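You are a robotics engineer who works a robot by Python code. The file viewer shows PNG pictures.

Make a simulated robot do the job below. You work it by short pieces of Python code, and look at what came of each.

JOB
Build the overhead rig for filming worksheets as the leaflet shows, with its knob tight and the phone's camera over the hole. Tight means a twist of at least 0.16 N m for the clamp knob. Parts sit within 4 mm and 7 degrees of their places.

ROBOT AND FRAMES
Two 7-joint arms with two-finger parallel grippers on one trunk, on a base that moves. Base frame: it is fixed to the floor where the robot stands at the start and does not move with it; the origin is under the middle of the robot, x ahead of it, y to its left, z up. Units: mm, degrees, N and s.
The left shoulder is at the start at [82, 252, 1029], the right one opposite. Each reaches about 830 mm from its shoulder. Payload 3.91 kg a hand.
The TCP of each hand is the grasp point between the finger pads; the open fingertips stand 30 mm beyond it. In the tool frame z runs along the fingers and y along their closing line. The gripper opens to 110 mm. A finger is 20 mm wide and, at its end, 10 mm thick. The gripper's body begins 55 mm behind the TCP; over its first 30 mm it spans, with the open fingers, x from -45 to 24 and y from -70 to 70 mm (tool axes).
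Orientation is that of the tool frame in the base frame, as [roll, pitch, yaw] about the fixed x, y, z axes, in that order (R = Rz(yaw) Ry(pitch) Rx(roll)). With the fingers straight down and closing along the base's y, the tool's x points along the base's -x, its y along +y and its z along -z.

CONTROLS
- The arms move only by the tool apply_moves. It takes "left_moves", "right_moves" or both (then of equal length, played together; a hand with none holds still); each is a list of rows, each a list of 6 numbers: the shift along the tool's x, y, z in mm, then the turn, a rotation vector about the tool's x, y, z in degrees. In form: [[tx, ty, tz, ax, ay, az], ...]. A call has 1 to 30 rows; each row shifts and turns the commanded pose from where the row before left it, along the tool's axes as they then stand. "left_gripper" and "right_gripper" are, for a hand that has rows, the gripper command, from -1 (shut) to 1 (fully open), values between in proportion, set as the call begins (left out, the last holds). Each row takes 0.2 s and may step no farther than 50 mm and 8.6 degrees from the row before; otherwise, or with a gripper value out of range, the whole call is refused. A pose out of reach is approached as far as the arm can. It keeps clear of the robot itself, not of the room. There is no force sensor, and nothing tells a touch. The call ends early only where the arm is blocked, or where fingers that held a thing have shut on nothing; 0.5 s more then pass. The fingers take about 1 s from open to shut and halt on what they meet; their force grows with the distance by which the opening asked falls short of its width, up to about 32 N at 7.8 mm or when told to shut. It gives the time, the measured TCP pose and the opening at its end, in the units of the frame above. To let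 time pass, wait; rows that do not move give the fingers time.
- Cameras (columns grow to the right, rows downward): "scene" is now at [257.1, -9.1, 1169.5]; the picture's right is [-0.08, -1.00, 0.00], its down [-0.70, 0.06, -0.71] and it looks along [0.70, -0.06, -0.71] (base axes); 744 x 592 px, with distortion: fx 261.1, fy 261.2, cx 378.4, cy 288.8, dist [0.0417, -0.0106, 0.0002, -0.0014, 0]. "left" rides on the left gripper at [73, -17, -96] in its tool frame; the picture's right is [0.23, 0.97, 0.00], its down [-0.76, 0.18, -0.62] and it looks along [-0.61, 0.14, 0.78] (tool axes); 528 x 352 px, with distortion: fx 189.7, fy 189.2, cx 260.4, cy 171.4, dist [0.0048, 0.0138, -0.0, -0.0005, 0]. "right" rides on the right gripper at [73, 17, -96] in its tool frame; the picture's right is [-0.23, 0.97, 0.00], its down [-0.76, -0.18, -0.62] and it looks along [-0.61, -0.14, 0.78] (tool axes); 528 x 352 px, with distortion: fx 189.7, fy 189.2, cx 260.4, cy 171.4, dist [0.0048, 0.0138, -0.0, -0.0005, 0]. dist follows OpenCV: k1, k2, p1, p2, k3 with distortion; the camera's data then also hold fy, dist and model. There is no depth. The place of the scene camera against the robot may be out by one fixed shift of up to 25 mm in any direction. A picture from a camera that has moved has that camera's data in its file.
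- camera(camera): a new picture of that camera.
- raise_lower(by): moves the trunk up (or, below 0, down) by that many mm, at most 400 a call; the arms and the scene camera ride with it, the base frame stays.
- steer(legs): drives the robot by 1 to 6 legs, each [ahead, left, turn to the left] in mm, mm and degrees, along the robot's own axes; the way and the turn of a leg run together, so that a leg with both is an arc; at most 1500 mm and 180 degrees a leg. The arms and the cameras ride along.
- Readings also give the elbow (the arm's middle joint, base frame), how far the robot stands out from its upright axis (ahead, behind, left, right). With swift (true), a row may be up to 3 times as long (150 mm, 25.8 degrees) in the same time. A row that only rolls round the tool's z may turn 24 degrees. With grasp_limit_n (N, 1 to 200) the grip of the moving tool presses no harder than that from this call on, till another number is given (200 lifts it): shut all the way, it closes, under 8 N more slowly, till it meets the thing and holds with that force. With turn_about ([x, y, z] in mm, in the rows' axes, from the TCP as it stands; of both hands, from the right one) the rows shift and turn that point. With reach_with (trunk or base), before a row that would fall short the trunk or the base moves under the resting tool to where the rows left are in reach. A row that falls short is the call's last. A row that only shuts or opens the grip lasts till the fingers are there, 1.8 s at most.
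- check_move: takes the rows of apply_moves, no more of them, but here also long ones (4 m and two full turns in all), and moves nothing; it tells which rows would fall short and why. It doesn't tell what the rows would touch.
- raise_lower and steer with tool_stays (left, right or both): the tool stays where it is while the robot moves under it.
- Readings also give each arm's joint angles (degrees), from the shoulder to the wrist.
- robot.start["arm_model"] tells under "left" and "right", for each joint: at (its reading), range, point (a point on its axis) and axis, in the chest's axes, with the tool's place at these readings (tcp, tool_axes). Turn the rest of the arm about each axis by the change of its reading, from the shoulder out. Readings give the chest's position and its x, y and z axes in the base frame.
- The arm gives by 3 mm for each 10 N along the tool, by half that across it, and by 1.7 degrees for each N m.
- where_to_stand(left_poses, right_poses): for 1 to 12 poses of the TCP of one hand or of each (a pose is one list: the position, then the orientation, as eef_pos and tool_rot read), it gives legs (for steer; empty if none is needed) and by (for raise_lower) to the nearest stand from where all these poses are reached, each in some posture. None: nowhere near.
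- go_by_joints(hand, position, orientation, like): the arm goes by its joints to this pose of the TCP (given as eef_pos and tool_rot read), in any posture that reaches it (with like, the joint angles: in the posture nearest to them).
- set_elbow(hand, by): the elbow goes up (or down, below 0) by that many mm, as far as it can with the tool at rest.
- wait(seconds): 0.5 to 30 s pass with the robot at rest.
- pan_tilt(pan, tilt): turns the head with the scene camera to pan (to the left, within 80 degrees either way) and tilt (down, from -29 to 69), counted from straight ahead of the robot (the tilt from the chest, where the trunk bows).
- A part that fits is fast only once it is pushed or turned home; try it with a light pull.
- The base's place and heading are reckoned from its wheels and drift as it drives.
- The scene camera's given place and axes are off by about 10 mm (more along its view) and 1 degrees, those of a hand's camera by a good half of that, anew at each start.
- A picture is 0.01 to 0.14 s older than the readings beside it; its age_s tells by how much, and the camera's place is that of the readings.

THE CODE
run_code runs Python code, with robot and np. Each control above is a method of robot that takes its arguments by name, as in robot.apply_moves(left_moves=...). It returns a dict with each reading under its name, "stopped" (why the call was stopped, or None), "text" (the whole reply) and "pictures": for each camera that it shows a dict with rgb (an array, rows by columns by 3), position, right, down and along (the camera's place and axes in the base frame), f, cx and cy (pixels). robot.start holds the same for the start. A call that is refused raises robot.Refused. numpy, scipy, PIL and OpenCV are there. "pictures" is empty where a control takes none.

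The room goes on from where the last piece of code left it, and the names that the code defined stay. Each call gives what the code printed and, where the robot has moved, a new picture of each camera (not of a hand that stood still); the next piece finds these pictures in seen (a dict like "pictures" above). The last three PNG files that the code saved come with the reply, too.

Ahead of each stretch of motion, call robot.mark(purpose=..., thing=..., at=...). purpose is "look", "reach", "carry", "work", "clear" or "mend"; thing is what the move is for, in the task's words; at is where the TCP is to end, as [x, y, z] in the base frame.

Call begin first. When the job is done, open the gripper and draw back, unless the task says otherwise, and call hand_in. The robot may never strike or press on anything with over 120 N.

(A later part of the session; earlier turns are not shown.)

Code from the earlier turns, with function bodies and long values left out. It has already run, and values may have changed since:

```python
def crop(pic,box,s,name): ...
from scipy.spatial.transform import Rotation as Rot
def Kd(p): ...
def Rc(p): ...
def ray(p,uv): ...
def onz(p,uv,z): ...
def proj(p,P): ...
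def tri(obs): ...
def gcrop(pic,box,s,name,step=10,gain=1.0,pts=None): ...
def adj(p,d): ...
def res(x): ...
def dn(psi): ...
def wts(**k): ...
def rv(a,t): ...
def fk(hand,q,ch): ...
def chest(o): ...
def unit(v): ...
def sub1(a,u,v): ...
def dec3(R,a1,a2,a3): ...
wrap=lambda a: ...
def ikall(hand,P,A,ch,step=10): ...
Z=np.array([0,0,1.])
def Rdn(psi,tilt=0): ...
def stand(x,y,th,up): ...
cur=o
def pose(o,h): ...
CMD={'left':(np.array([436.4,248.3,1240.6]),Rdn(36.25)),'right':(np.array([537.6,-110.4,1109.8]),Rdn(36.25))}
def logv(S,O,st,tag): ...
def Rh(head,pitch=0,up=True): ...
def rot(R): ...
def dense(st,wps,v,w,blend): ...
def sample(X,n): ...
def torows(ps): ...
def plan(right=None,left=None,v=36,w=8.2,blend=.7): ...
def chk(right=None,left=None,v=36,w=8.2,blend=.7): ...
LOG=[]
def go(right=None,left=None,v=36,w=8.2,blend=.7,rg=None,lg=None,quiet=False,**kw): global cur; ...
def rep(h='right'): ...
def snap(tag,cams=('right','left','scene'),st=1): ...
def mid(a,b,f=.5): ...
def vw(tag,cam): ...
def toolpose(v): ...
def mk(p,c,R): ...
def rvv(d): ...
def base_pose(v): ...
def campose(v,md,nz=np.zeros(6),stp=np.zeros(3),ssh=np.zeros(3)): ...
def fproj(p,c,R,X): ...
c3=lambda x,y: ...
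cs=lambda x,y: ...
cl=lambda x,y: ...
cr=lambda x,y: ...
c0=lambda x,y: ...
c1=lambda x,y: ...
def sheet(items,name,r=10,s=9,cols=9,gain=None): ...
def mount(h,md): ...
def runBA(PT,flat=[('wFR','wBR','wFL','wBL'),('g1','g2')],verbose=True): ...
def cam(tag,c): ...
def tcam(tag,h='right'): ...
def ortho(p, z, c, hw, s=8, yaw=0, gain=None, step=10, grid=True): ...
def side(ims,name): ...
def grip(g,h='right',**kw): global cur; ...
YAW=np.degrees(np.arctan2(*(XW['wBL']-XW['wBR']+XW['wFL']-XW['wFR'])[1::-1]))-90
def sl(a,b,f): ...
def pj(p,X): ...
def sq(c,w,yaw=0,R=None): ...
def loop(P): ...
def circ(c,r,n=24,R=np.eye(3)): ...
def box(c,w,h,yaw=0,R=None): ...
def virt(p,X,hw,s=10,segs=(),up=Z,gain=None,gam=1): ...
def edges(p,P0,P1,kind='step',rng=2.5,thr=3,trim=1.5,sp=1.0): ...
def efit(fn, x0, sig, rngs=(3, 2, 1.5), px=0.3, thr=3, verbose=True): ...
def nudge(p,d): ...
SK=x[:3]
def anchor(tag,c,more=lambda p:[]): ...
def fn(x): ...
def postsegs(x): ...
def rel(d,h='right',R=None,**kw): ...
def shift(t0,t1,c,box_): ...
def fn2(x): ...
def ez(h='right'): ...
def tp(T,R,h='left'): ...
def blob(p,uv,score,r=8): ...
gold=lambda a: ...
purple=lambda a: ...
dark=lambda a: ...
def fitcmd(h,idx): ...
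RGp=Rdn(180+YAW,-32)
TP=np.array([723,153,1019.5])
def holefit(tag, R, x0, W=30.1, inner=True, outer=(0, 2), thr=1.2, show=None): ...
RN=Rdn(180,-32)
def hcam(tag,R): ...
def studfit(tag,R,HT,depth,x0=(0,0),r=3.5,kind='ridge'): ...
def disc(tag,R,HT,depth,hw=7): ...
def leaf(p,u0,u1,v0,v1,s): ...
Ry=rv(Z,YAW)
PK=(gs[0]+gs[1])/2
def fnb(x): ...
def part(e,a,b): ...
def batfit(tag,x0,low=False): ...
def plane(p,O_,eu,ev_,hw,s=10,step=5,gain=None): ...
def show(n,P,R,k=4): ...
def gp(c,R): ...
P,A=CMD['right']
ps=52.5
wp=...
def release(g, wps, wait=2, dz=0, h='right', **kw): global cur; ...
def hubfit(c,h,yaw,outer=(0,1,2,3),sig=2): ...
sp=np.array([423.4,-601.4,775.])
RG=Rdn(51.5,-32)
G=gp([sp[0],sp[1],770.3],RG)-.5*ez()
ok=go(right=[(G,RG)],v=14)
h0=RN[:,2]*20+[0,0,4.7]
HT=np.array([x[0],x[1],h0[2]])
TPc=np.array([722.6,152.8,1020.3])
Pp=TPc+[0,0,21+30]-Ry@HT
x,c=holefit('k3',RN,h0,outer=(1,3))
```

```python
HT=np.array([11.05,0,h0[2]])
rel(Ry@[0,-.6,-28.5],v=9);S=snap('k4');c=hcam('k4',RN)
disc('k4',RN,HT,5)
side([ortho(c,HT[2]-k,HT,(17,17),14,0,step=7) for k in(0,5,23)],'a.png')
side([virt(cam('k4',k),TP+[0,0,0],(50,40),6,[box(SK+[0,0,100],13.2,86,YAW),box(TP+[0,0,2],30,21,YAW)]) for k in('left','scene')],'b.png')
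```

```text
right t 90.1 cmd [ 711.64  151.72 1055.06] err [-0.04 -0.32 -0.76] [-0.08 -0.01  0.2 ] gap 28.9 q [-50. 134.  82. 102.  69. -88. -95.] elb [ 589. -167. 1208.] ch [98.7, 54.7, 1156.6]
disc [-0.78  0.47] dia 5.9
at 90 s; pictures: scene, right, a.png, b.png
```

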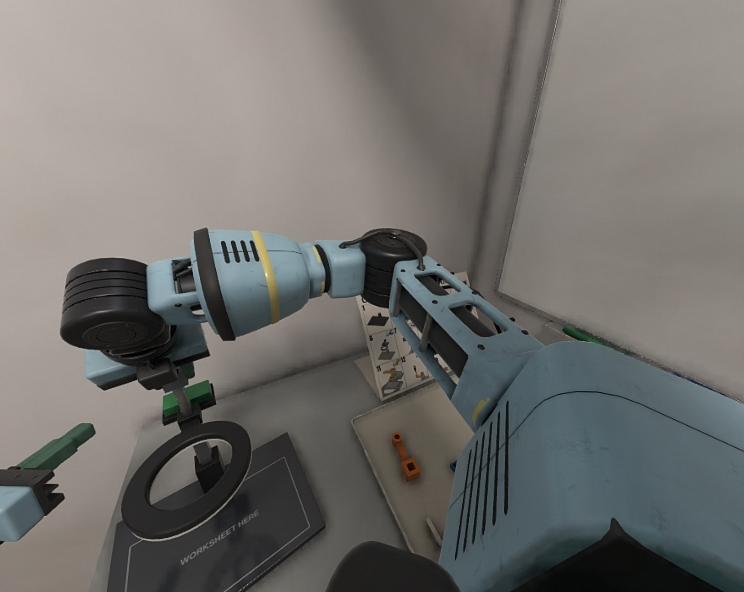

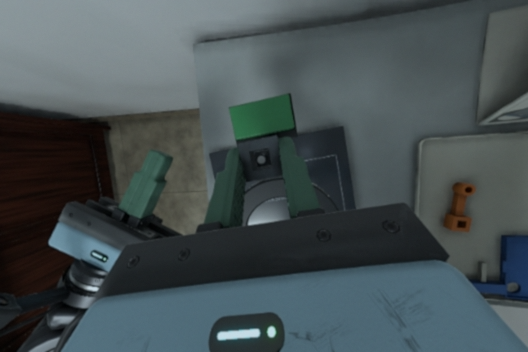

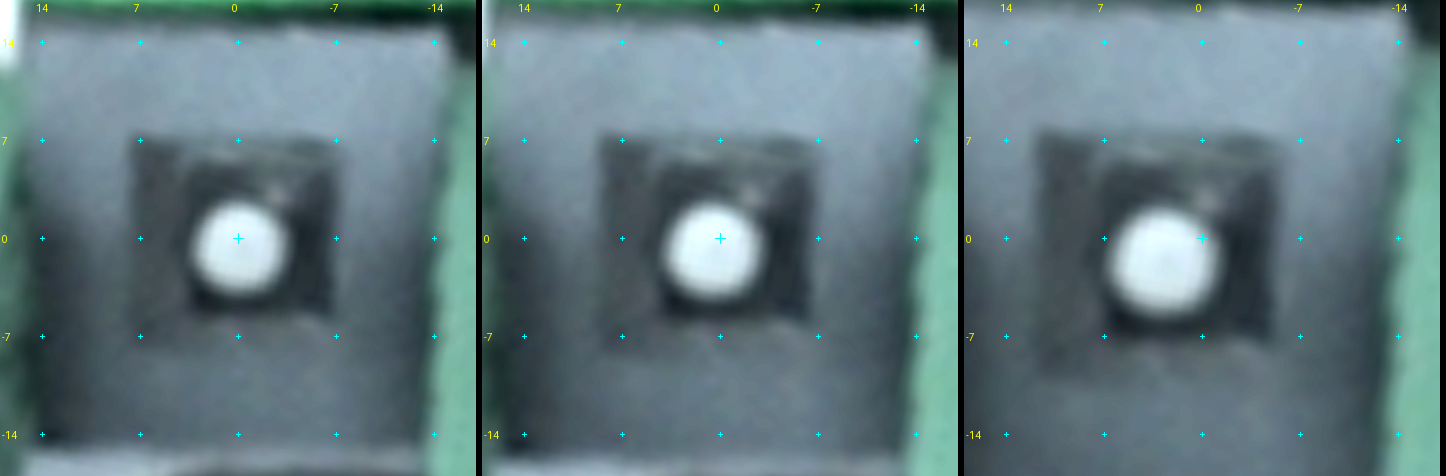

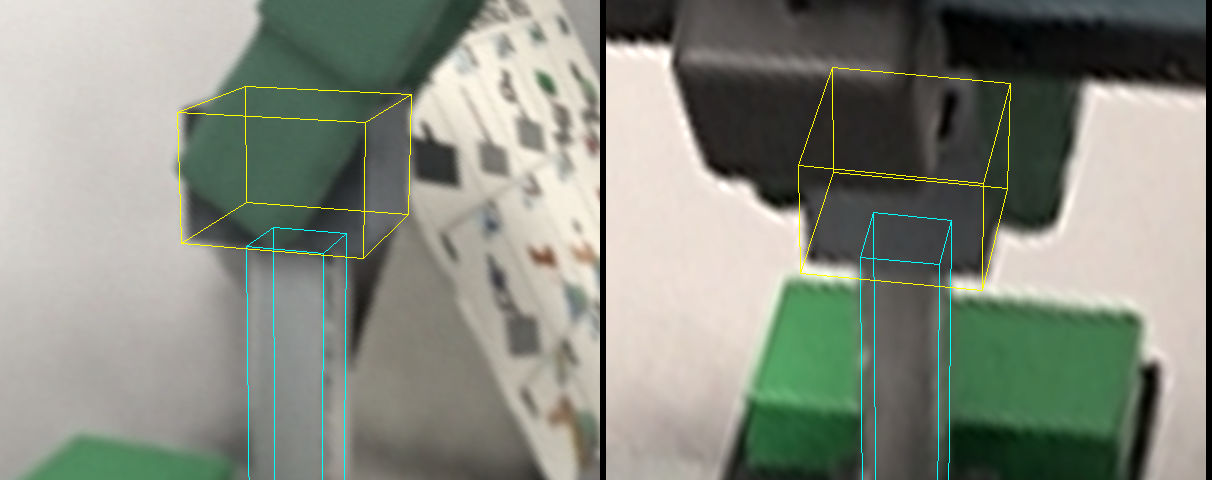

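```python
P,A=CMD['right'];dd=Ry@[-.8,.35,0]
robot.mark(purpose='work',thing='spacer',at=[711,152,989])
ok=go(right=[(P+dd+[0,0,-.5],A),(P+dd+[0,0,-8],A)],v=2.5,blend=0);print(ez());snap('k5');disc('k5',RN,HT,-3)
if ok and ez()[2]<2: ok=rel([0,0,-52],v=14);print(ez())
if ok and ez()[2]<2: ok=rel([0,0,-7.5],v=3);print(ez())
S=snap('k6')
side([virt(cam('k6',k),SK+[0,0,140],(70,70),5,[box(SK+[0,0,124],30,21,YAW)]) for k in('left',)],'a.png')
```

```text
right t 91.6 cmd [ 710.8   151.98 1047.06] err [-0.5   1.42 -0.96] [ 0.01 -0.1   0.06] gap 28.9 q [-50. 134.  81. 102.  68. -87. -94.] elb [ 589. -165. 1207.] ch [98.8, 54.6, 1156.6]
[-0.31  0.98 -0.94]
disc [-0.16 -0.48] dia 6.16
right t 93.1 cmd [710.8  151.98 995.06] err [-0.1  -0.68 -2.46] [ 0.01 -0.1   0.16] gap 28.9 q [-51. 134.  74. 103.  65. -80. -89.] elb [ 592. -164. 1195.] ch [98.2, 55.3, 1157.1]
[-0.18 -0.77 -1.94]
right t 94.0 cmd [710.8  151.98 987.56] err [-0.4  -0.78  4.24] [ 0.14 -0.49  0.11] gap 28.9 q [-51. 135.  74. 103.  64. -80. -89.] elb [ 590. -164. 1196.] ch [97.7, 54.9, 1157.2]
[-0.33 -0.57  4.35]
at 94 s; pictures: scene, right, a.png
```

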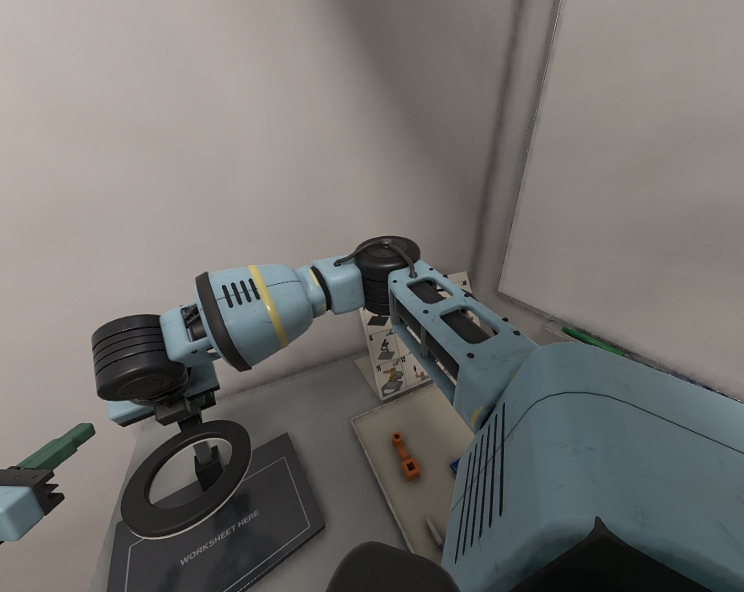

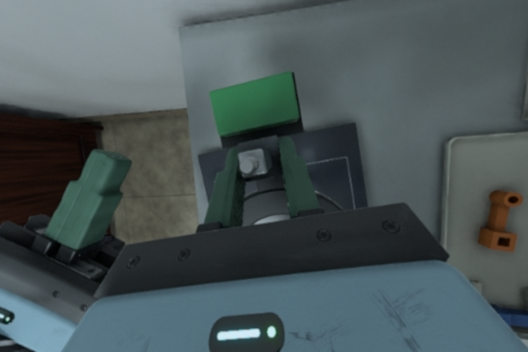

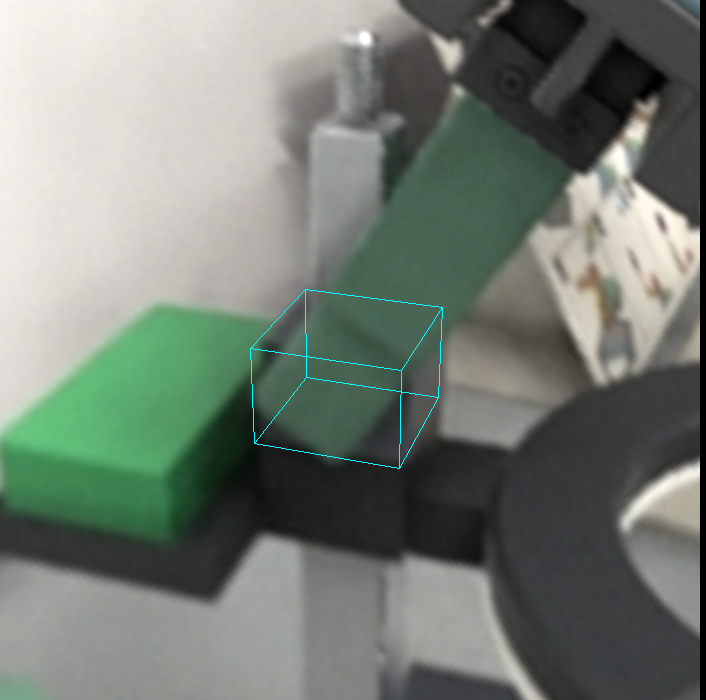

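```python
P,A=CMD['right'];bh=np.array([410,-193.3,774.3])
RG=Rdn(268.3,-32);G=gp([bh[0],bh[1],770],RG)
out=(P+Ry@[-40,0,60],A)
for via in ([([560,-60,980],Rdn(225,-25)),(G+[30,0,70],RG)],[([600,-100,950],Rdn(225,-25)),(G+[90,0,45],RG)],[([620,-180,950],Rdn(230,-25)),(G+[100,-40,60],RG)],[([600,0,950],Rdn(200,-10)),(G+[100,70,45],Rdn(250,-20))]):
    wp=[out]+via+[(G+[0,0,30],RG)]
    chk(right=wp+[(G,RG)])
    chk(right=wp+[(G,RG)]+wp[::-1][:-1]+[([710,100,1095],RGp),([710,152,1010],RGp)])
print(tri([(cam('s0','left'),c3(569,200)),(cam('s4','right'),c3(593,65)),(cam('p1','right'),(172,52)),(cam('s1','scene'),c1(245,508))]))
side([ortho(cam(*t),759,(430,-200),(60,60),4,-1.7,gain=1.6,step=10) for t in[('s0','left'),('s0','right'),('s2','scene')]],'c.png')
```

```text
19 right hand would fall short: row 9, 10, 11, 12, 13, 14, 15, 16, 17, 18 (row 9: joint 4 at its end (1 is at the shoulder); short by 13.0 mm and 2.0 degrees; another posture of the arm reaches the last pose; with reach_with the robot looks for a place from which the rows are in reach)
30 right hand would fall short: row 8, 9, 10, 11, 12, 13, 14, 15, 16, 17, 18, 19, 20, 21, 22 (row 8: joint 4 at its end (1 is at the shoulder); short by 45.0 mm and 7.0 degrees; another posture of the arm reaches the last pose; with reach_with the robot looks for a place from which the rows are in reach)
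20 right hand would fall short: row 13, 14, 15, 16, 17, 18, 19 (row 13: joint 1, 7 at its end (1 is at the shoulder); short by 35.0 mm and 8.0 degrees; another posture of the arm reaches the last pose; with reach_with the robot looks for a place from which the rows are in reach)
30 right hand would fall short: row 10, 11, 12, 13, 14, 15, 16, 17, 18, 19, 20 (row 10: joint 1, 7 at its end (1 is at the shoulder); short by 33.0 mm and 8.0 degrees; another posture of the arm reaches the last pose; with reach_with the robot looks for a place from which the rows are in reach)
22 right hand would fall short: row 13, 14, 15, 16, 17, 21 (row 13: joint 1, 7 at its end (1 is at the shoulder); short by 31.0 mm and 6.0 degrees; another posture of the arm reaches the last pose; with reach_with the robot looks for a place from which the rows are in reach)
30 right hand would fall short: row 9, 10, 11, 12, 13, 14, 15, 16, 17, 18, 19, 20, 21 (row 9: joint 1, 7 at its end (1 is at the shoulder); short by 21.0 mm and 4.0 degrees; another posture of the arm reaches the last pose; with reach_with the robot looks for a place from which the rows are in reach)
19 right hand would fall short: row 14, 15, 16, 17, 18 (row 14: joint 1, 4, 7 at its end (1 is at the shoulder); short by 9.0 mm and 2.0 degrees; another posture of the arm reaches the last pose; with reach_with the robot looks for a place from which the rows are in reach)
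30 right hand would fall short: row 12, 13, 14, 15, 16, 17, 18 (row 12: joint 1, 4, 7 at its end (1 is at the shoulder); short by 42.0 mm and 8.0 degrees; another posture of the arm reaches the last pose; with reach_with the robot looks for a place from which the rows are in reach)
(array([ 467.09, -181.31,  760.13]), [array([-0.8,  0. ]), array([ 0.4, -1.4]), array([1.7, 0.4]), array([-0. ,  0.1])])
at 94 s; pictures: scene, c.png
```

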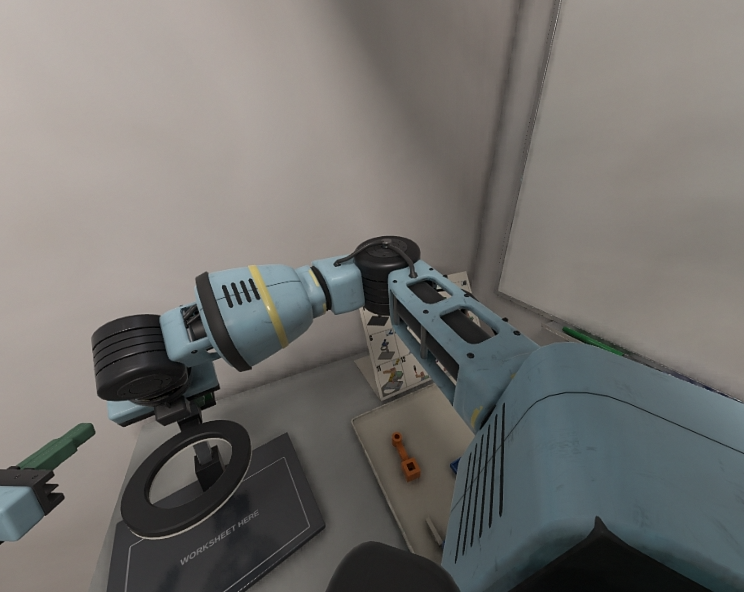

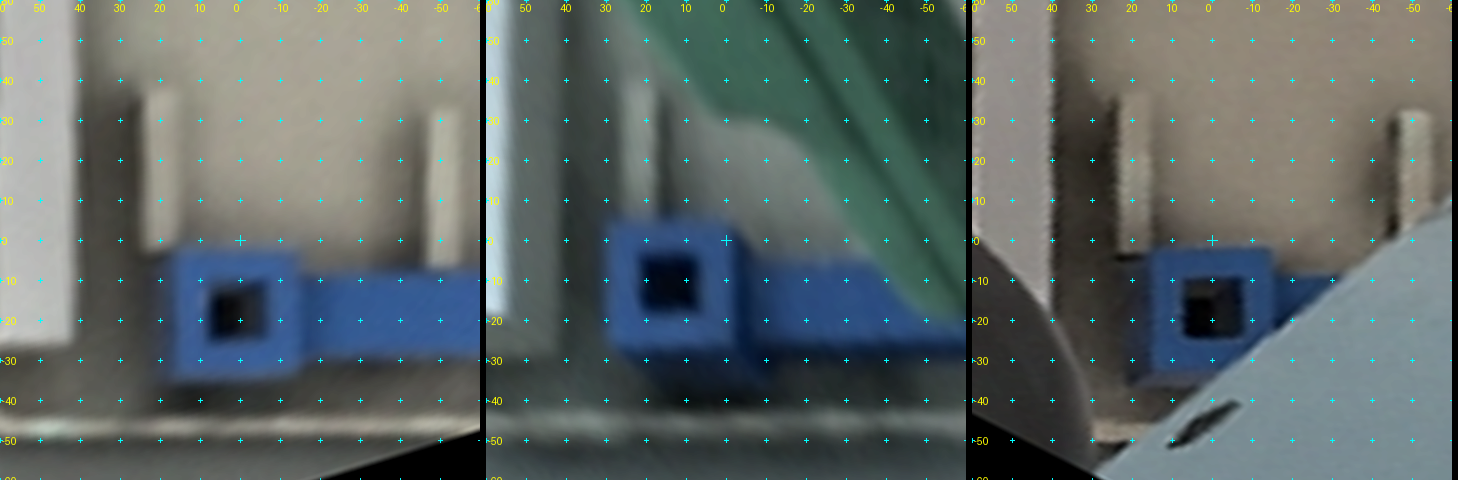

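```python
F180=rv(Z,180)
def flipchk(wp,pre):
    # same arm postures as with the flipped wrist: roll the tool half a turn first
    w=pre+[(pre[-1][0],pre[-1][1]@rv(Z,90)),(pre[-1][0],pre[-1][1]@F180)]+[(p,R@F180) for p,R in wp]
    ps=[CMD['right']]+[(np.array(p,float),R) for p,R in w]
    try: print(robot.check_move(right_moves=torows(ps))['text'][:300])
    except robot.Refused as e: print('REF',e)
G=gp([bh[0],bh[1],773.3],RG)
pre=[out,([650,-100,1000],Rdn(186,-25))]
flipchk([(G+[150,-20,100],Rdn(250,-32)),(G+[80,0,75],RG),(G+[0,0,25],RG),(G,RG),(G+[0,0,25],RG),(G+[80,0,60],RG),([640,-120,980],Rdn(225,-30)),([710,60,1095],RGp),([710,152,1085],RGp),([710,152,1010],RGp)],pre)
PE=G+[70,0,75]
sol=[t for t in ikall('right',PE,RG,chest(cur),6) if t[1][5]>0 and t[2][1]<-380]
for t in sol[::3]:print(int(t[0]),np.round(t[1]),np.round(t[2]))
PS_=(np.array([620,-40,1020.]),Rdn(195,-30))
for t in [t for t in ikall('right',*PS_,chest(cur),6) if t[1][5]<0 and 1130<t[2][2]<1230 and t[2][1]<-150]:print(int(t[0]),np.round(t[1]),np.round(t[2]))
```

```text
every row is in reach
8 [-23.  25.  58. 136. -95.  94. -60.] [ 192. -394.  946.]
8 [ 59. 125. -91. 136. -38.  18. -96.] [ 360. -426. 1285.]
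8 [  87.  127. -105.  136.  -67.   32.  -71.] [ 301. -460. 1227.]
8 [ 110.  133. -115.  136.  -79.   48.  -63.] [ 251. -472. 1155.]
8 [ 124.  138. -120.  136.  -83.   59.  -61.] [ 225. -467. 1102.]
8 [-39.  34.  58. 136. -89.  76. -60.] [ 199. -440. 1021.]
6 [ 130.  140. -121.  136.  -86.   65.  -60.] [ 215. -460. 1075.]
1 [ 141.  146. -122.  136.  -89.   76.  -60.] [ 199. -440. 1021.]
4 [  12.  104.   16.  139.   70.  -74. -100.] [ 490. -368. 1227.]
4 [   2.   99.   29.  139.   69.  -79. -102.] [ 495. -371. 1197.]
4 [ 148.   85. -115.  139.   68.  -85. -104.] [ 499. -371. 1167.]
4 [ -32.   95.   65.  139.   68.  -85. -104.] [ 499. -371. 1167.]
4 [  86.   84.  -51.  139.   66.  -90. -106.] [ 503. -369. 1138.]
at 94 s; pictures: scene
```

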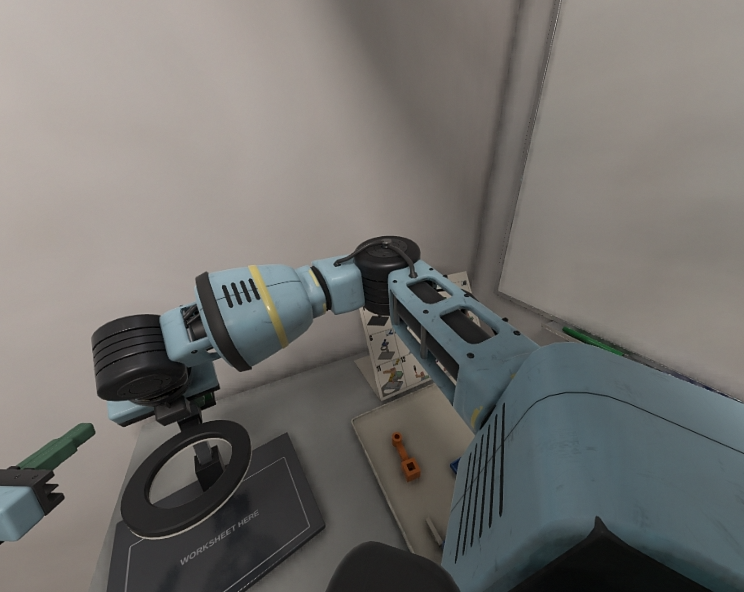

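```python
robot.mark(purpose='clear',thing='spacer',at=[660,-10,1040])
ok=release(48,[out,([660,-10,1040],Rdn(200,-28))],dz=5)
snap('k7')
q0=np.array(cur['right_joint angles']);q1=np.array([-39,34,58,136,-89,76,-60.])
for f in np.linspace(0,1,11):
    P_,A_,pts=fk('right',q0+f*(q1-q0),chest(cur));print(np.round(P_+30*A_[:,2]),np.round(P_+A_@[100,17,-100]),np.round(pts[5]),np.round(pts[3]),round(np.linalg.norm(np.cross(P_-PE,unit(CMD['right'][0]-PE)))))
side([virt(cam('k7',k),SK+[0,0,140],(70,70),5,[box(SK+[0,0,124],30,21,YAW)]) for k in('left','scene')],'a.png')
```

```text
right t 96.5 cmd [ 660.  -10. 1040.] err [ 0.7  1.9 -1.4] [-0.1  -0.25 -0.29] gap 48.0 q [ -39.  102.   74.  128.   74.  -83. -113.] elb [ 525. -340. 1183.] ch [98.0, 55.2, 1157.3]
[ 673.   -4. 1014.] [ 704.  -10. 1176.] [ 575.  -38. 1208.] [ 524. -341. 1183.] 1
[ 726.    3. 1044.] [ 716.  -47. 1201.] [ 583.  -73. 1194.] [ 502. -369. 1165.] 32
[ 755.   -1. 1086.] [ 712.  -83. 1222.] [ 586. -107. 1177.] [ 476. -394. 1148.] 61
[ 758.   -9. 1125.] [ 694. -114. 1236.] [ 584. -140. 1160.] [ 447. -415. 1130.] 85
[ 736.  -17. 1149.] [ 667. -136. 1239.] [ 579. -172. 1142.] [ 415. -432. 1112.] 100
[ 697.  -23. 1146.] [ 634. -150. 1231.] [ 570. -201. 1123.] [ 382. -445. 1095.] 102
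[ 651.  -30. 1115.] [ 600. -155. 1210.] [ 556. -228. 1104.] [ 346. -453. 1079.] 90
[ 605.  -44. 1059.] [ 568. -154. 1175.] [ 540. -252. 1085.] [ 310. -457. 1063.] 68
[564. -72. 986.] [ 540. -154. 1127.] [ 521. -273. 1066.] [ 273. -456. 1048.] 41
[ 524. -120.  909.] [ 517. -157. 1069.] [ 499. -290. 1047.] [ 236. -450. 1035.] 17
[ 480. -186.  843.] [ 496. -171. 1006.] [ 475. -304. 1028.] [ 199. -440. 1023.] 2
at 96 s; pictures: scene, right, a.png
```

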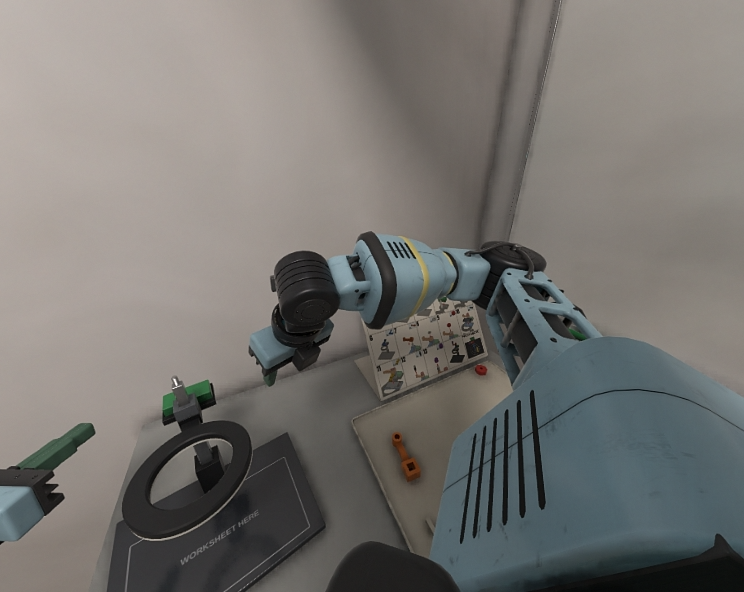

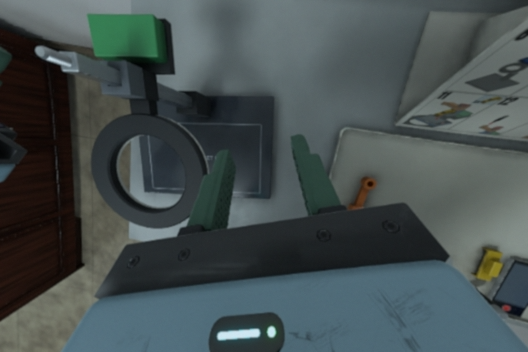

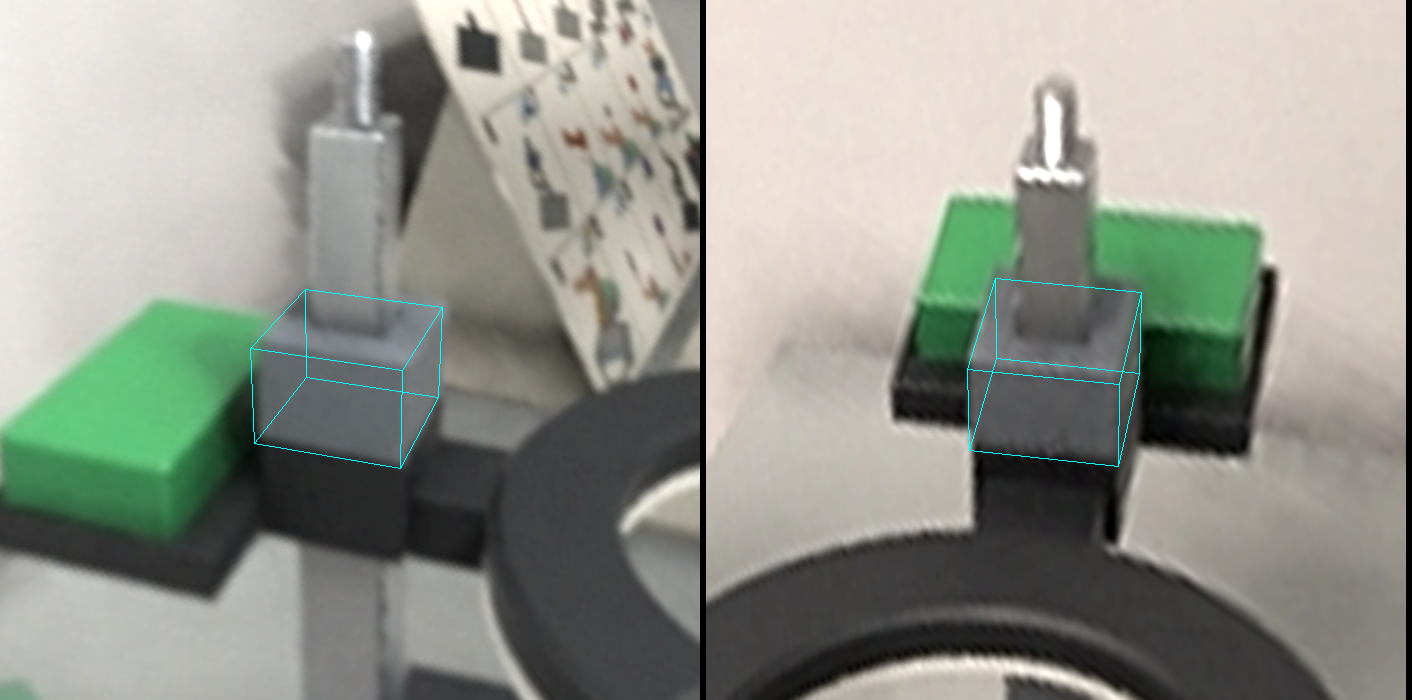

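```python
def gbj(P,R,like,h='right'):
    global cur
    cur=robot.go_by_joints(hand=h,position=[float(v) for v in P],orientation=[float(v) for v in Rot.from_matrix(R).as_euler('xyz',degrees=True)],like=[float(v) for v in like])
    CMD[h]=(np.array(P,float),R);LOG.append((dict(CMD),{k:x for k,x in cur.items() if k!='pictures'}))
    if cur['stopped']:print('STOPPED',cur['stopped'])
    rep(h);return not cur['stopped']
robot.mark(purpose='reach',thing='phone arm',at=[float(v) for v in G])
ok=gbj(PE,RG,q1);snap('u0')
chk(right=[(G+[0,0,26],RG),(G,RG)])
if ok and cur['right_joint angles'][5]>0 and np.abs(ez()).max()<3:
    go(right=[(G+[0,0,26],RG)],rg=42,v=25);S=snap('u1');c=cam('u1','right');x=hubfit(c,bh,88.3)
    side([ortho(c,bh[2],bh,(50,60),8,88.3,gain=2)],'a.png')
```

```text
right t 101.3 cmd [ 479.69 -203.89  865.26] err [ 0.61 -0.21 -0.86] [ 0.21  0.16 -0.09] gap 48.0 q [-39.  34.  58. 136. -89.  76. -60.] elb [ 200. -439. 1020.] ch [98.2, 54.6, 1156.3]
5 every row is in reach
right t 102.9 cmd [ 409.69 -203.89  816.26] err [-0.59 -0.01  0.54] [ 0.1  -0.09  0.05] gap 41.6 q [-44.  21.  49. 140. -98.  71. -69.] elb [ 120. -416. 1027.] ch [98.1, 54.6, 1156.3]
fit [ 409.53 -195.31   12.42   30.44   88.88] sd [0.05 0.05 0.27 0.07 0.28] rms 0.57 [(11, 1.4), (11, 0.5), (11, -0.5), (11, -0.6), (31, -0.4), (31, -0.0), (29, -0.0), (31, 0.5)]
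at 103 s; pictures: scene, right, a.png
```

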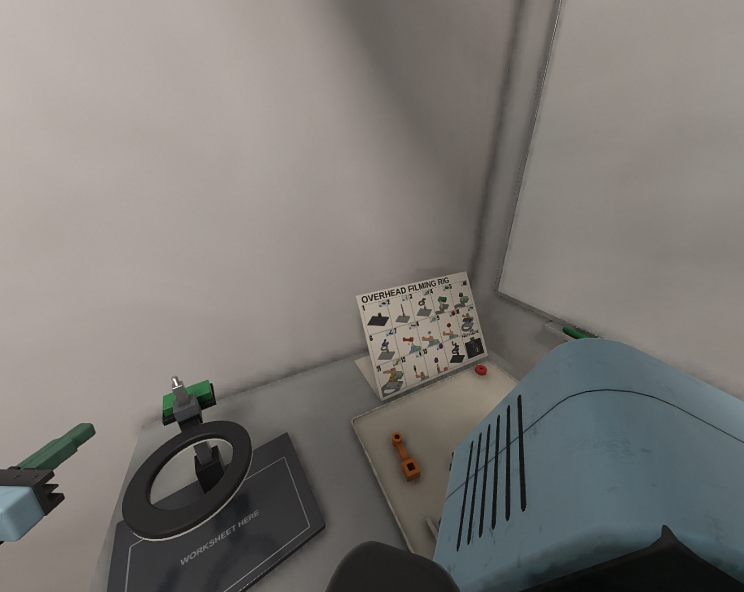

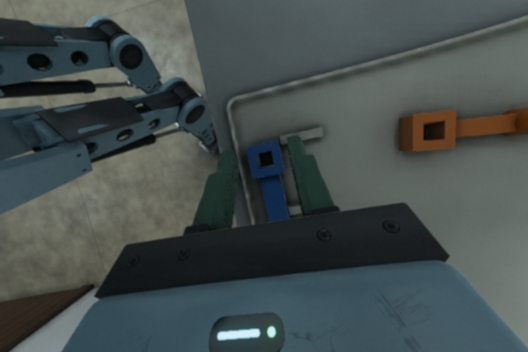

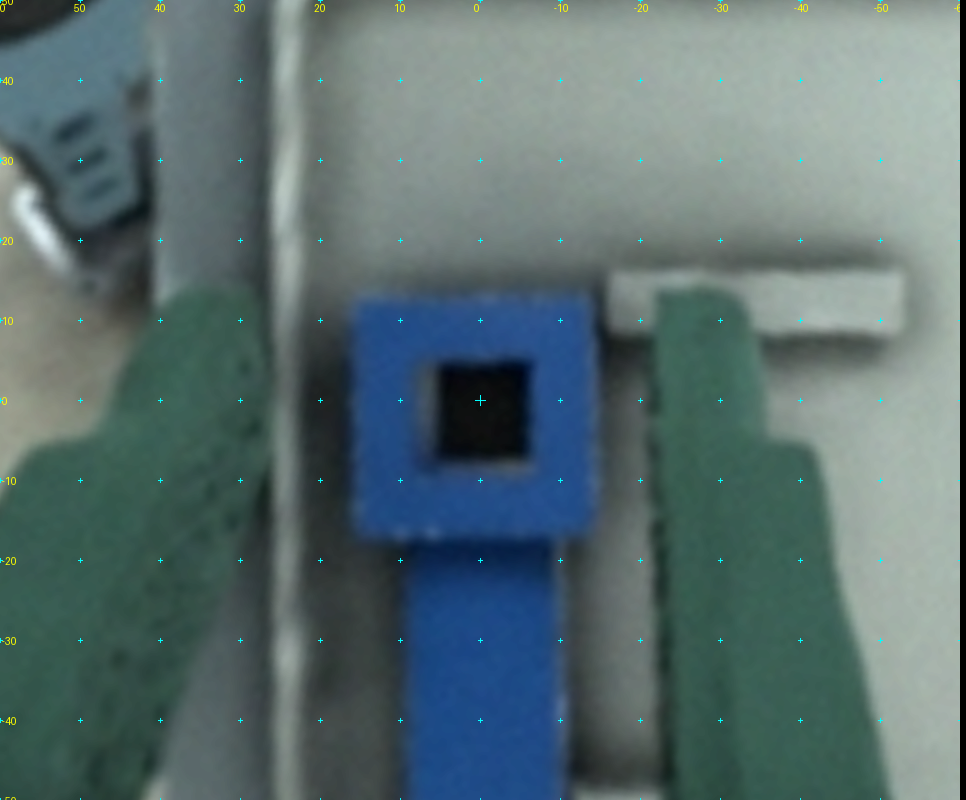

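```python
bh=np.array([409.5,-195.3,774.3]);RG=Rdn(268.7,-32);G=gp([bh[0],bh[1]-1,773.5],RG)-.5*ez()
ok=go(right=[(G,RG)],v=12);snap('u2');x=hubfit(cam('u2','right'),bh,88.7)
assert ok and np.abs(x[:2]-bh[:2]).max()<3
grip(0);snap('u3')
h0=RN[:,2]*20+[1,0,0.8];x,c=holefit('u3',RN,h0,outer=(1,3));HT=np.array([x[0],0,h0[2]])
TPc=np.array([722.0,153.0,1020.3])
Pp=TPc+[0,0,20+31]-Ry@HT
wp=[(G+[3,0,24],RG),(G+[90,0,75],RG),([640,-120,985],Rdn(230,-32)),([705,20,1100],Rdn(195,-32)),(Pp+[0,-30,10],RGp),(Pp,RGp)]
chk(right=wp+[(Pp-[0,0,75],RGp)])
PS,n=plan(wp)
for P,R in PS['right']:
    M=R@RN.T;print(np.round(P),[np.round(P+M@(HT+v)) for v in([0,0,-20],[-150,20,-20],[-150,-108,-20],[-85,-108,-20])])
```

```text
right t 103.9 cmd [ 409.54 -206.96  790.28] err [0.56 0.26 1.12] [ 0.2  -0.17 -0.01] gap 41.6 q [ -42.   21.   45.  136. -100.   70.  -72.] elb [ 126. -411. 1015.] ch [98.1, 54.7, 1156.3]
fit [ 410.08 -194.87   12.95   30.37   89.05] sd [0.03 0.03 0.13 0.05 0.18] rms 0.42 [0, (14, 1.0), (14, -0.4), (14, 0.0), (36, -0.1), (36, -0.0), (35, -0.0), (37, 0.2)]
right t 104.5 cmd [ 409.54 -206.96  790.28] err [0.16 0.36 1.02] [0.1  0.17 0.11] gap 28.7 q [ -42.   21.   45.  136. -100.   70.  -72.] elb [ 125. -413. 1017.] ch [97.8, 54.8, 1156.3]
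fit [11.33 -1.59 11.46 30.11 -0.13] sd [0.04 0.06 0.09 0.08 0.3 ] rms 0.51 [(13, 0.2), (13, 0.1), (13, 0.1), (13, -1.0), (35, -0.1), (35, 0.1)]
22 every row is in reach
[ 410. -207.  790.] [array([ 410., -196.,  754.]), array([ 386., -345.,  754.]), array([ 514., -348.,  754.]), array([ 516., -283.,  754.])]
[ 415. -207.  802.] [array([ 415., -196.,  766.]), array([ 392., -345.,  766.]), array([ 520., -348.,  766.]), array([ 521., -283.,  766.])]
[ 431. -207.  822.] [array([ 431., -196.,  786.]), array([ 408., -345.,  786.]), array([ 536., -348.,  786.]), array([ 537., -283.,  786.])]
[ 459. -207.  842.] [array([ 460., -195.,  805.]), array([ 436., -345.,  805.]), array([ 564., -348.,  805.]), array([ 566., -283.,  805.])]
[ 489. -205.  860.] [array([ 489., -193.,  824.]), array([ 463., -342.,  824.]), array([ 591., -348.,  824.]), array([ 594., -283.,  824.])]
[ 516. -196.  880.] [array([ 517., -184.,  844.]), array([ 481., -331.,  844.]), array([ 608., -345.,  844.]), array([ 615., -281.,  844.])]
[ 541. -181.  901.] [array([ 543., -170.,  864.]), array([ 491., -312.,  864.]), array([ 616., -340.,  864.]), array([ 630., -277.,  864.])]
[ 565. -166.  921.] [array([ 569., -155.,  885.]), array([ 500., -290.,  885.]), array([ 621., -333.,  885.]), array([ 643., -272.,  885.])]
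[ 590. -151.  942.] [array([ 595., -141.,  906.]), array([ 511., -267.,  906.]), array([ 626., -323.,  906.]), array([ 654., -265.,  906.])]
[ 614. -136.  963.] [array([ 620., -126.,  927.]), array([ 522., -241.,  927.]), array([ 629., -311.,  927.]), array([ 665., -256.,  927.])]
[ 636. -118.  984.] [array([ 643., -109.,  948.]), array([ 532., -212.,  948.]), array([ 630., -294.,  948.]), array([ 672., -243.,  948.])]
[ 651.  -95. 1005.] [array([659., -87., 969.]), array([ 537., -176.,  969.]), array([ 626., -269.,  969.]), array([ 673., -224.,  969.])]
[ 664.  -69. 1027.] [array([673., -62., 990.]), array([ 541., -137.,  990.]), array([ 619., -239.,  990.]), array([ 670., -200.,  990.])]
[ 676.  -43. 1048.] [array([ 685.,  -38., 1012.]), array([ 546.,  -97., 1012.]), array([ 612., -207., 1012.]), array([ 668., -174., 1012.])]
[ 688.  -17. 1069.] [array([ 698.,  -13., 1033.]), array([ 553.,  -57., 1033.]), array([ 606., -173., 1033.]), array([ 665., -146., 1033.])]
[ 698.    9. 1088.] [array([ 709.,   13., 1052.]), array([ 561.,  -15., 1052.]), array([ 601., -137., 1052.]), array([ 662., -116., 1052.])]
[ 705.   40. 1098.] [array([ 716.,   43., 1061.]), array([ 566.,   27., 1061.]), array([ 596.,  -97., 1061.]), array([ 659.,  -82., 1061.])]
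[ 708.   75. 1098.] [array([ 719.,   77., 1062.]), array([ 568.,   70., 1062.]), array([ 591.,  -56., 1062.]), array([ 655.,  -44., 1062.])]
[ 710.  110. 1096.] [array([ 721.,  112., 1060.]), array([ 570.,  111., 1060.]), array([ 587.,  -16., 1060.]), array([ 652.,   -7., 1060.])]
[ 711.  138. 1091.] [array([ 722.,  139., 1055.]), array([ 570.,  142., 1055.]), array([ 585.,   15., 1055.]), array([ 650.,   22., 1055.])]
[ 711.  152. 1087.] [array([ 722.,  153., 1051.]), array([ 571.,  156., 1051.]), array([ 585.,   29., 1051.]), array([ 650.,   36., 1051.])]
at 105 s; pictures: scene, right
```

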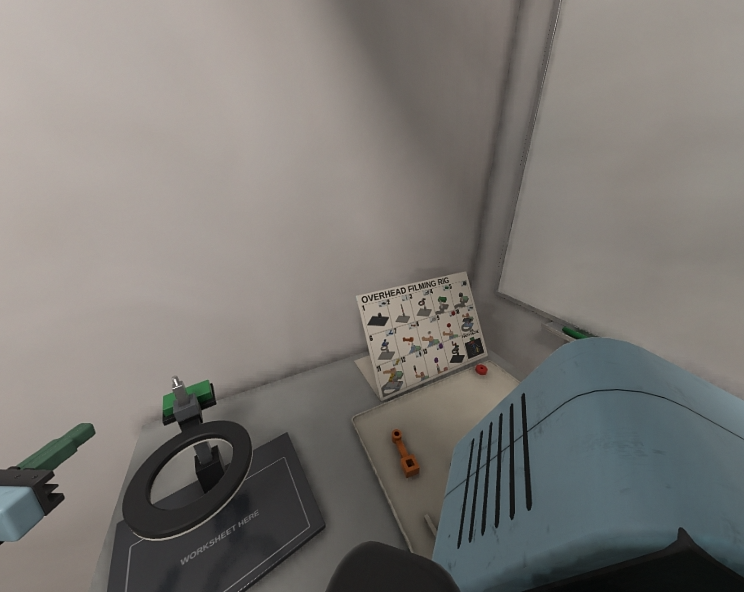

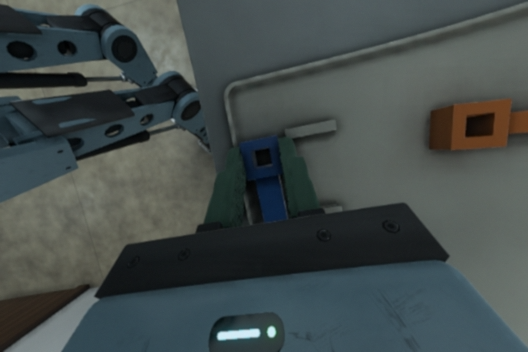

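```python
print(shift('u1','u2','scene',(345,410,425,485)),shift('u2','u3','scene',(345,410,425,485)),shift('u2','u3','scene',(470,362,492,378)))
wp[0]=(G+[2,1,25],RG);wp[1]=(G+[90,8,75],RG)
robot.mark(purpose='carry',thing='phone arm',at=[float(v) for v in Pp])
go(right=wp);S=snap('u4')
x,c=holefit('u4',RN,h0,outer=(1,3));print(shift('u3','u4','right',(245,135,285,215)))
side([ortho(c,HT[2]-k,HT,(20,20),14,0,step=7) for k in(0,32)],'a.png')
side([virt(cam('u4','left'),TP+[-55,-10,20],(120,50),6,[box(SK+[0,0,100],13.2,86,YAW),box(TP+[-1,0,31],30,20,YAW)+box(TP+[-1,0,31]+Ry@[-117.5,-44,0],(66,128),7,YAW)])],'b.png')
```

```text
(array([0.05, 0.09]), 0.996) (array([-0.59, -3.46]), 0.975) (array([ 0.5 , -0.41]), 0.981)
right t 109.0 cmd [ 710.74  151.73 1087.46] err [-1.54 -0.03 -1.66] [ 0.03 -0.3   0.26] gap 28.7 q [-30. 139.  60. 100. -98.  76.  87.] elb [ 568. -163. 1288.] ch [99.3, 54.6, 1155.0]
fit [11.83 -0.14 13.88 31.12 -2.61] sd [0.05 0.07 0.1  0.1  0.36] rms 0.6 [(16, -0.2), (15, 0.0), (15, -0.3), (16, 0.7), (33, 0.1), (35, -0.1)]
(array([-19.49,  -2.63]), 0.487)
at 109 s; pictures: scene, right, a.png, b.png
```

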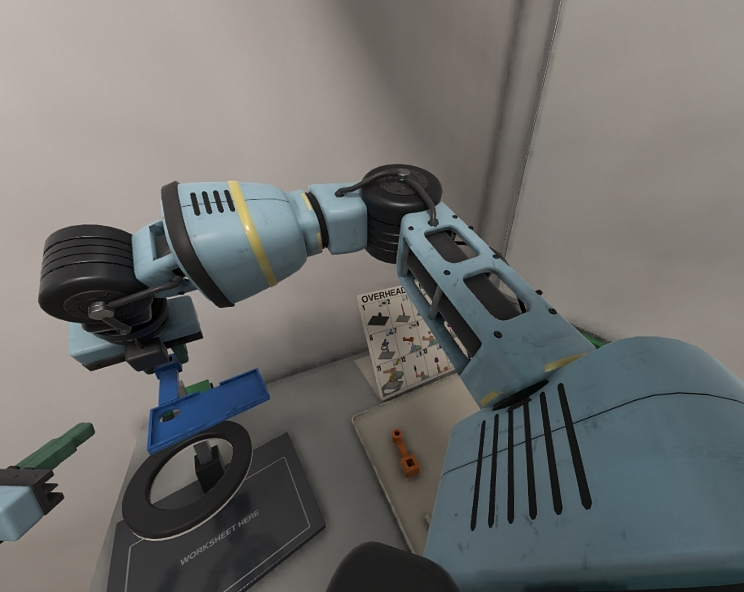

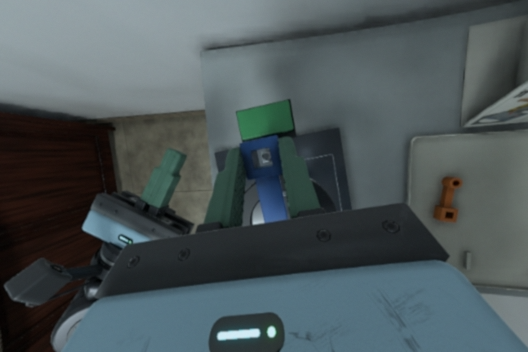

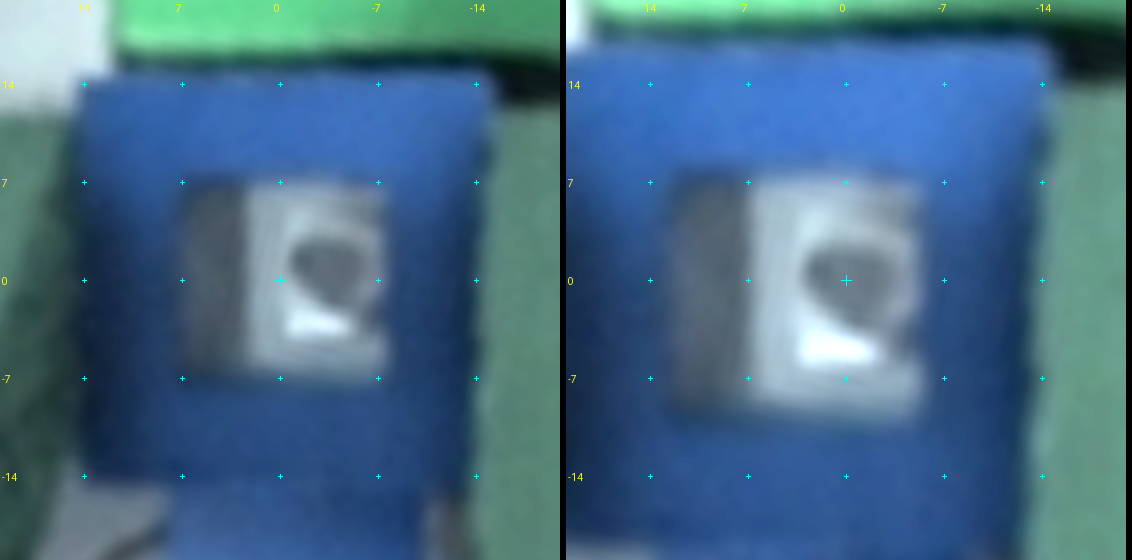

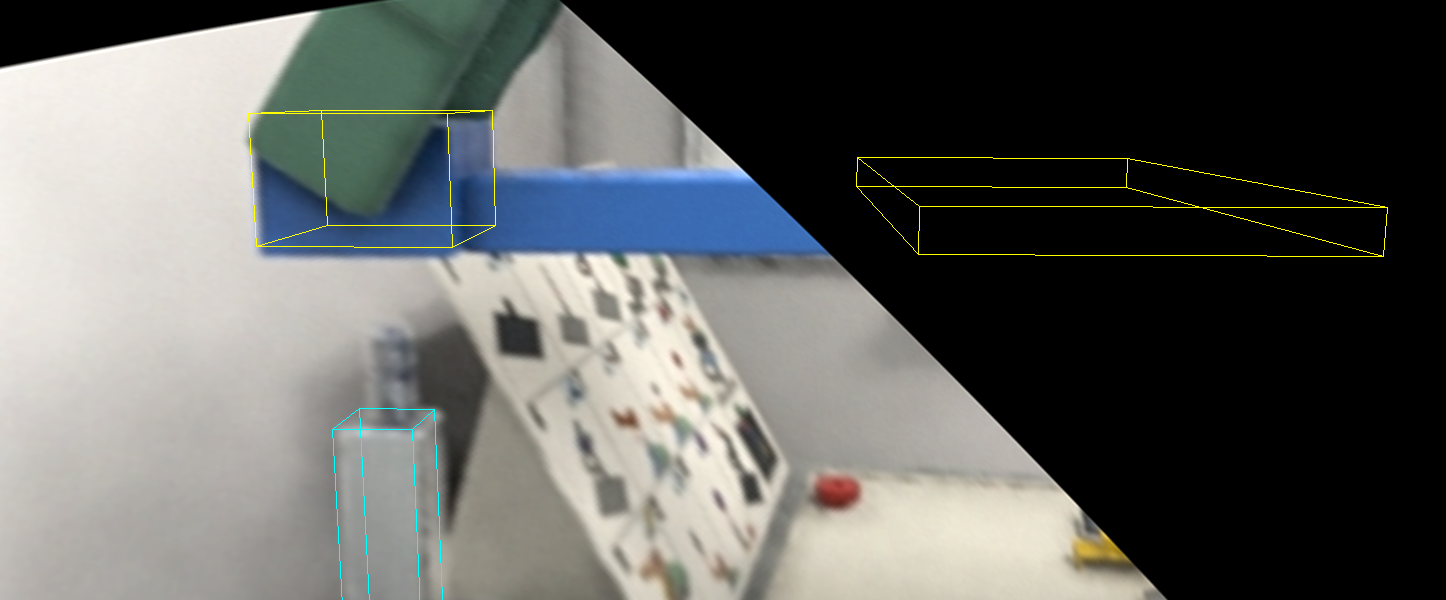

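```python
HT=np.array([11.35,-.2,h0[2]])
rel(Ry@[0,0,-27.8],v=9);S=snap('u5');c=hcam('u5',RN)
disc('u5',RN,HT,4)
side([ortho(c,HT[2]-k,HT,(17,17),14,0,step=7) for k in(0,4)]+[ortho(c,HT[2]-8,HT+[-20,0,0],(40,25),6,0,step=10)],'a.png')
side([ortho(cam('u5','scene'),TP[2]+9,TP+Ry@[-90,-30,0],(80,100),5,YAW)],'b.png')
```

```text
right t 110.2 cmd [ 710.74  151.73 1059.66] err [-0.14 -0.43 -0.26] [-0.05 -0.31  0.3 ] gap 28.7 q [ -31.  139.   58.  102. -101.   74.   89.] elb [ 569. -160. 1278.] ch [99.4, 54.7, 1155.0]
disc [-0.19 -0.09] dia 5.51
at 110 s; pictures: scene, right, a.png, b.png
```

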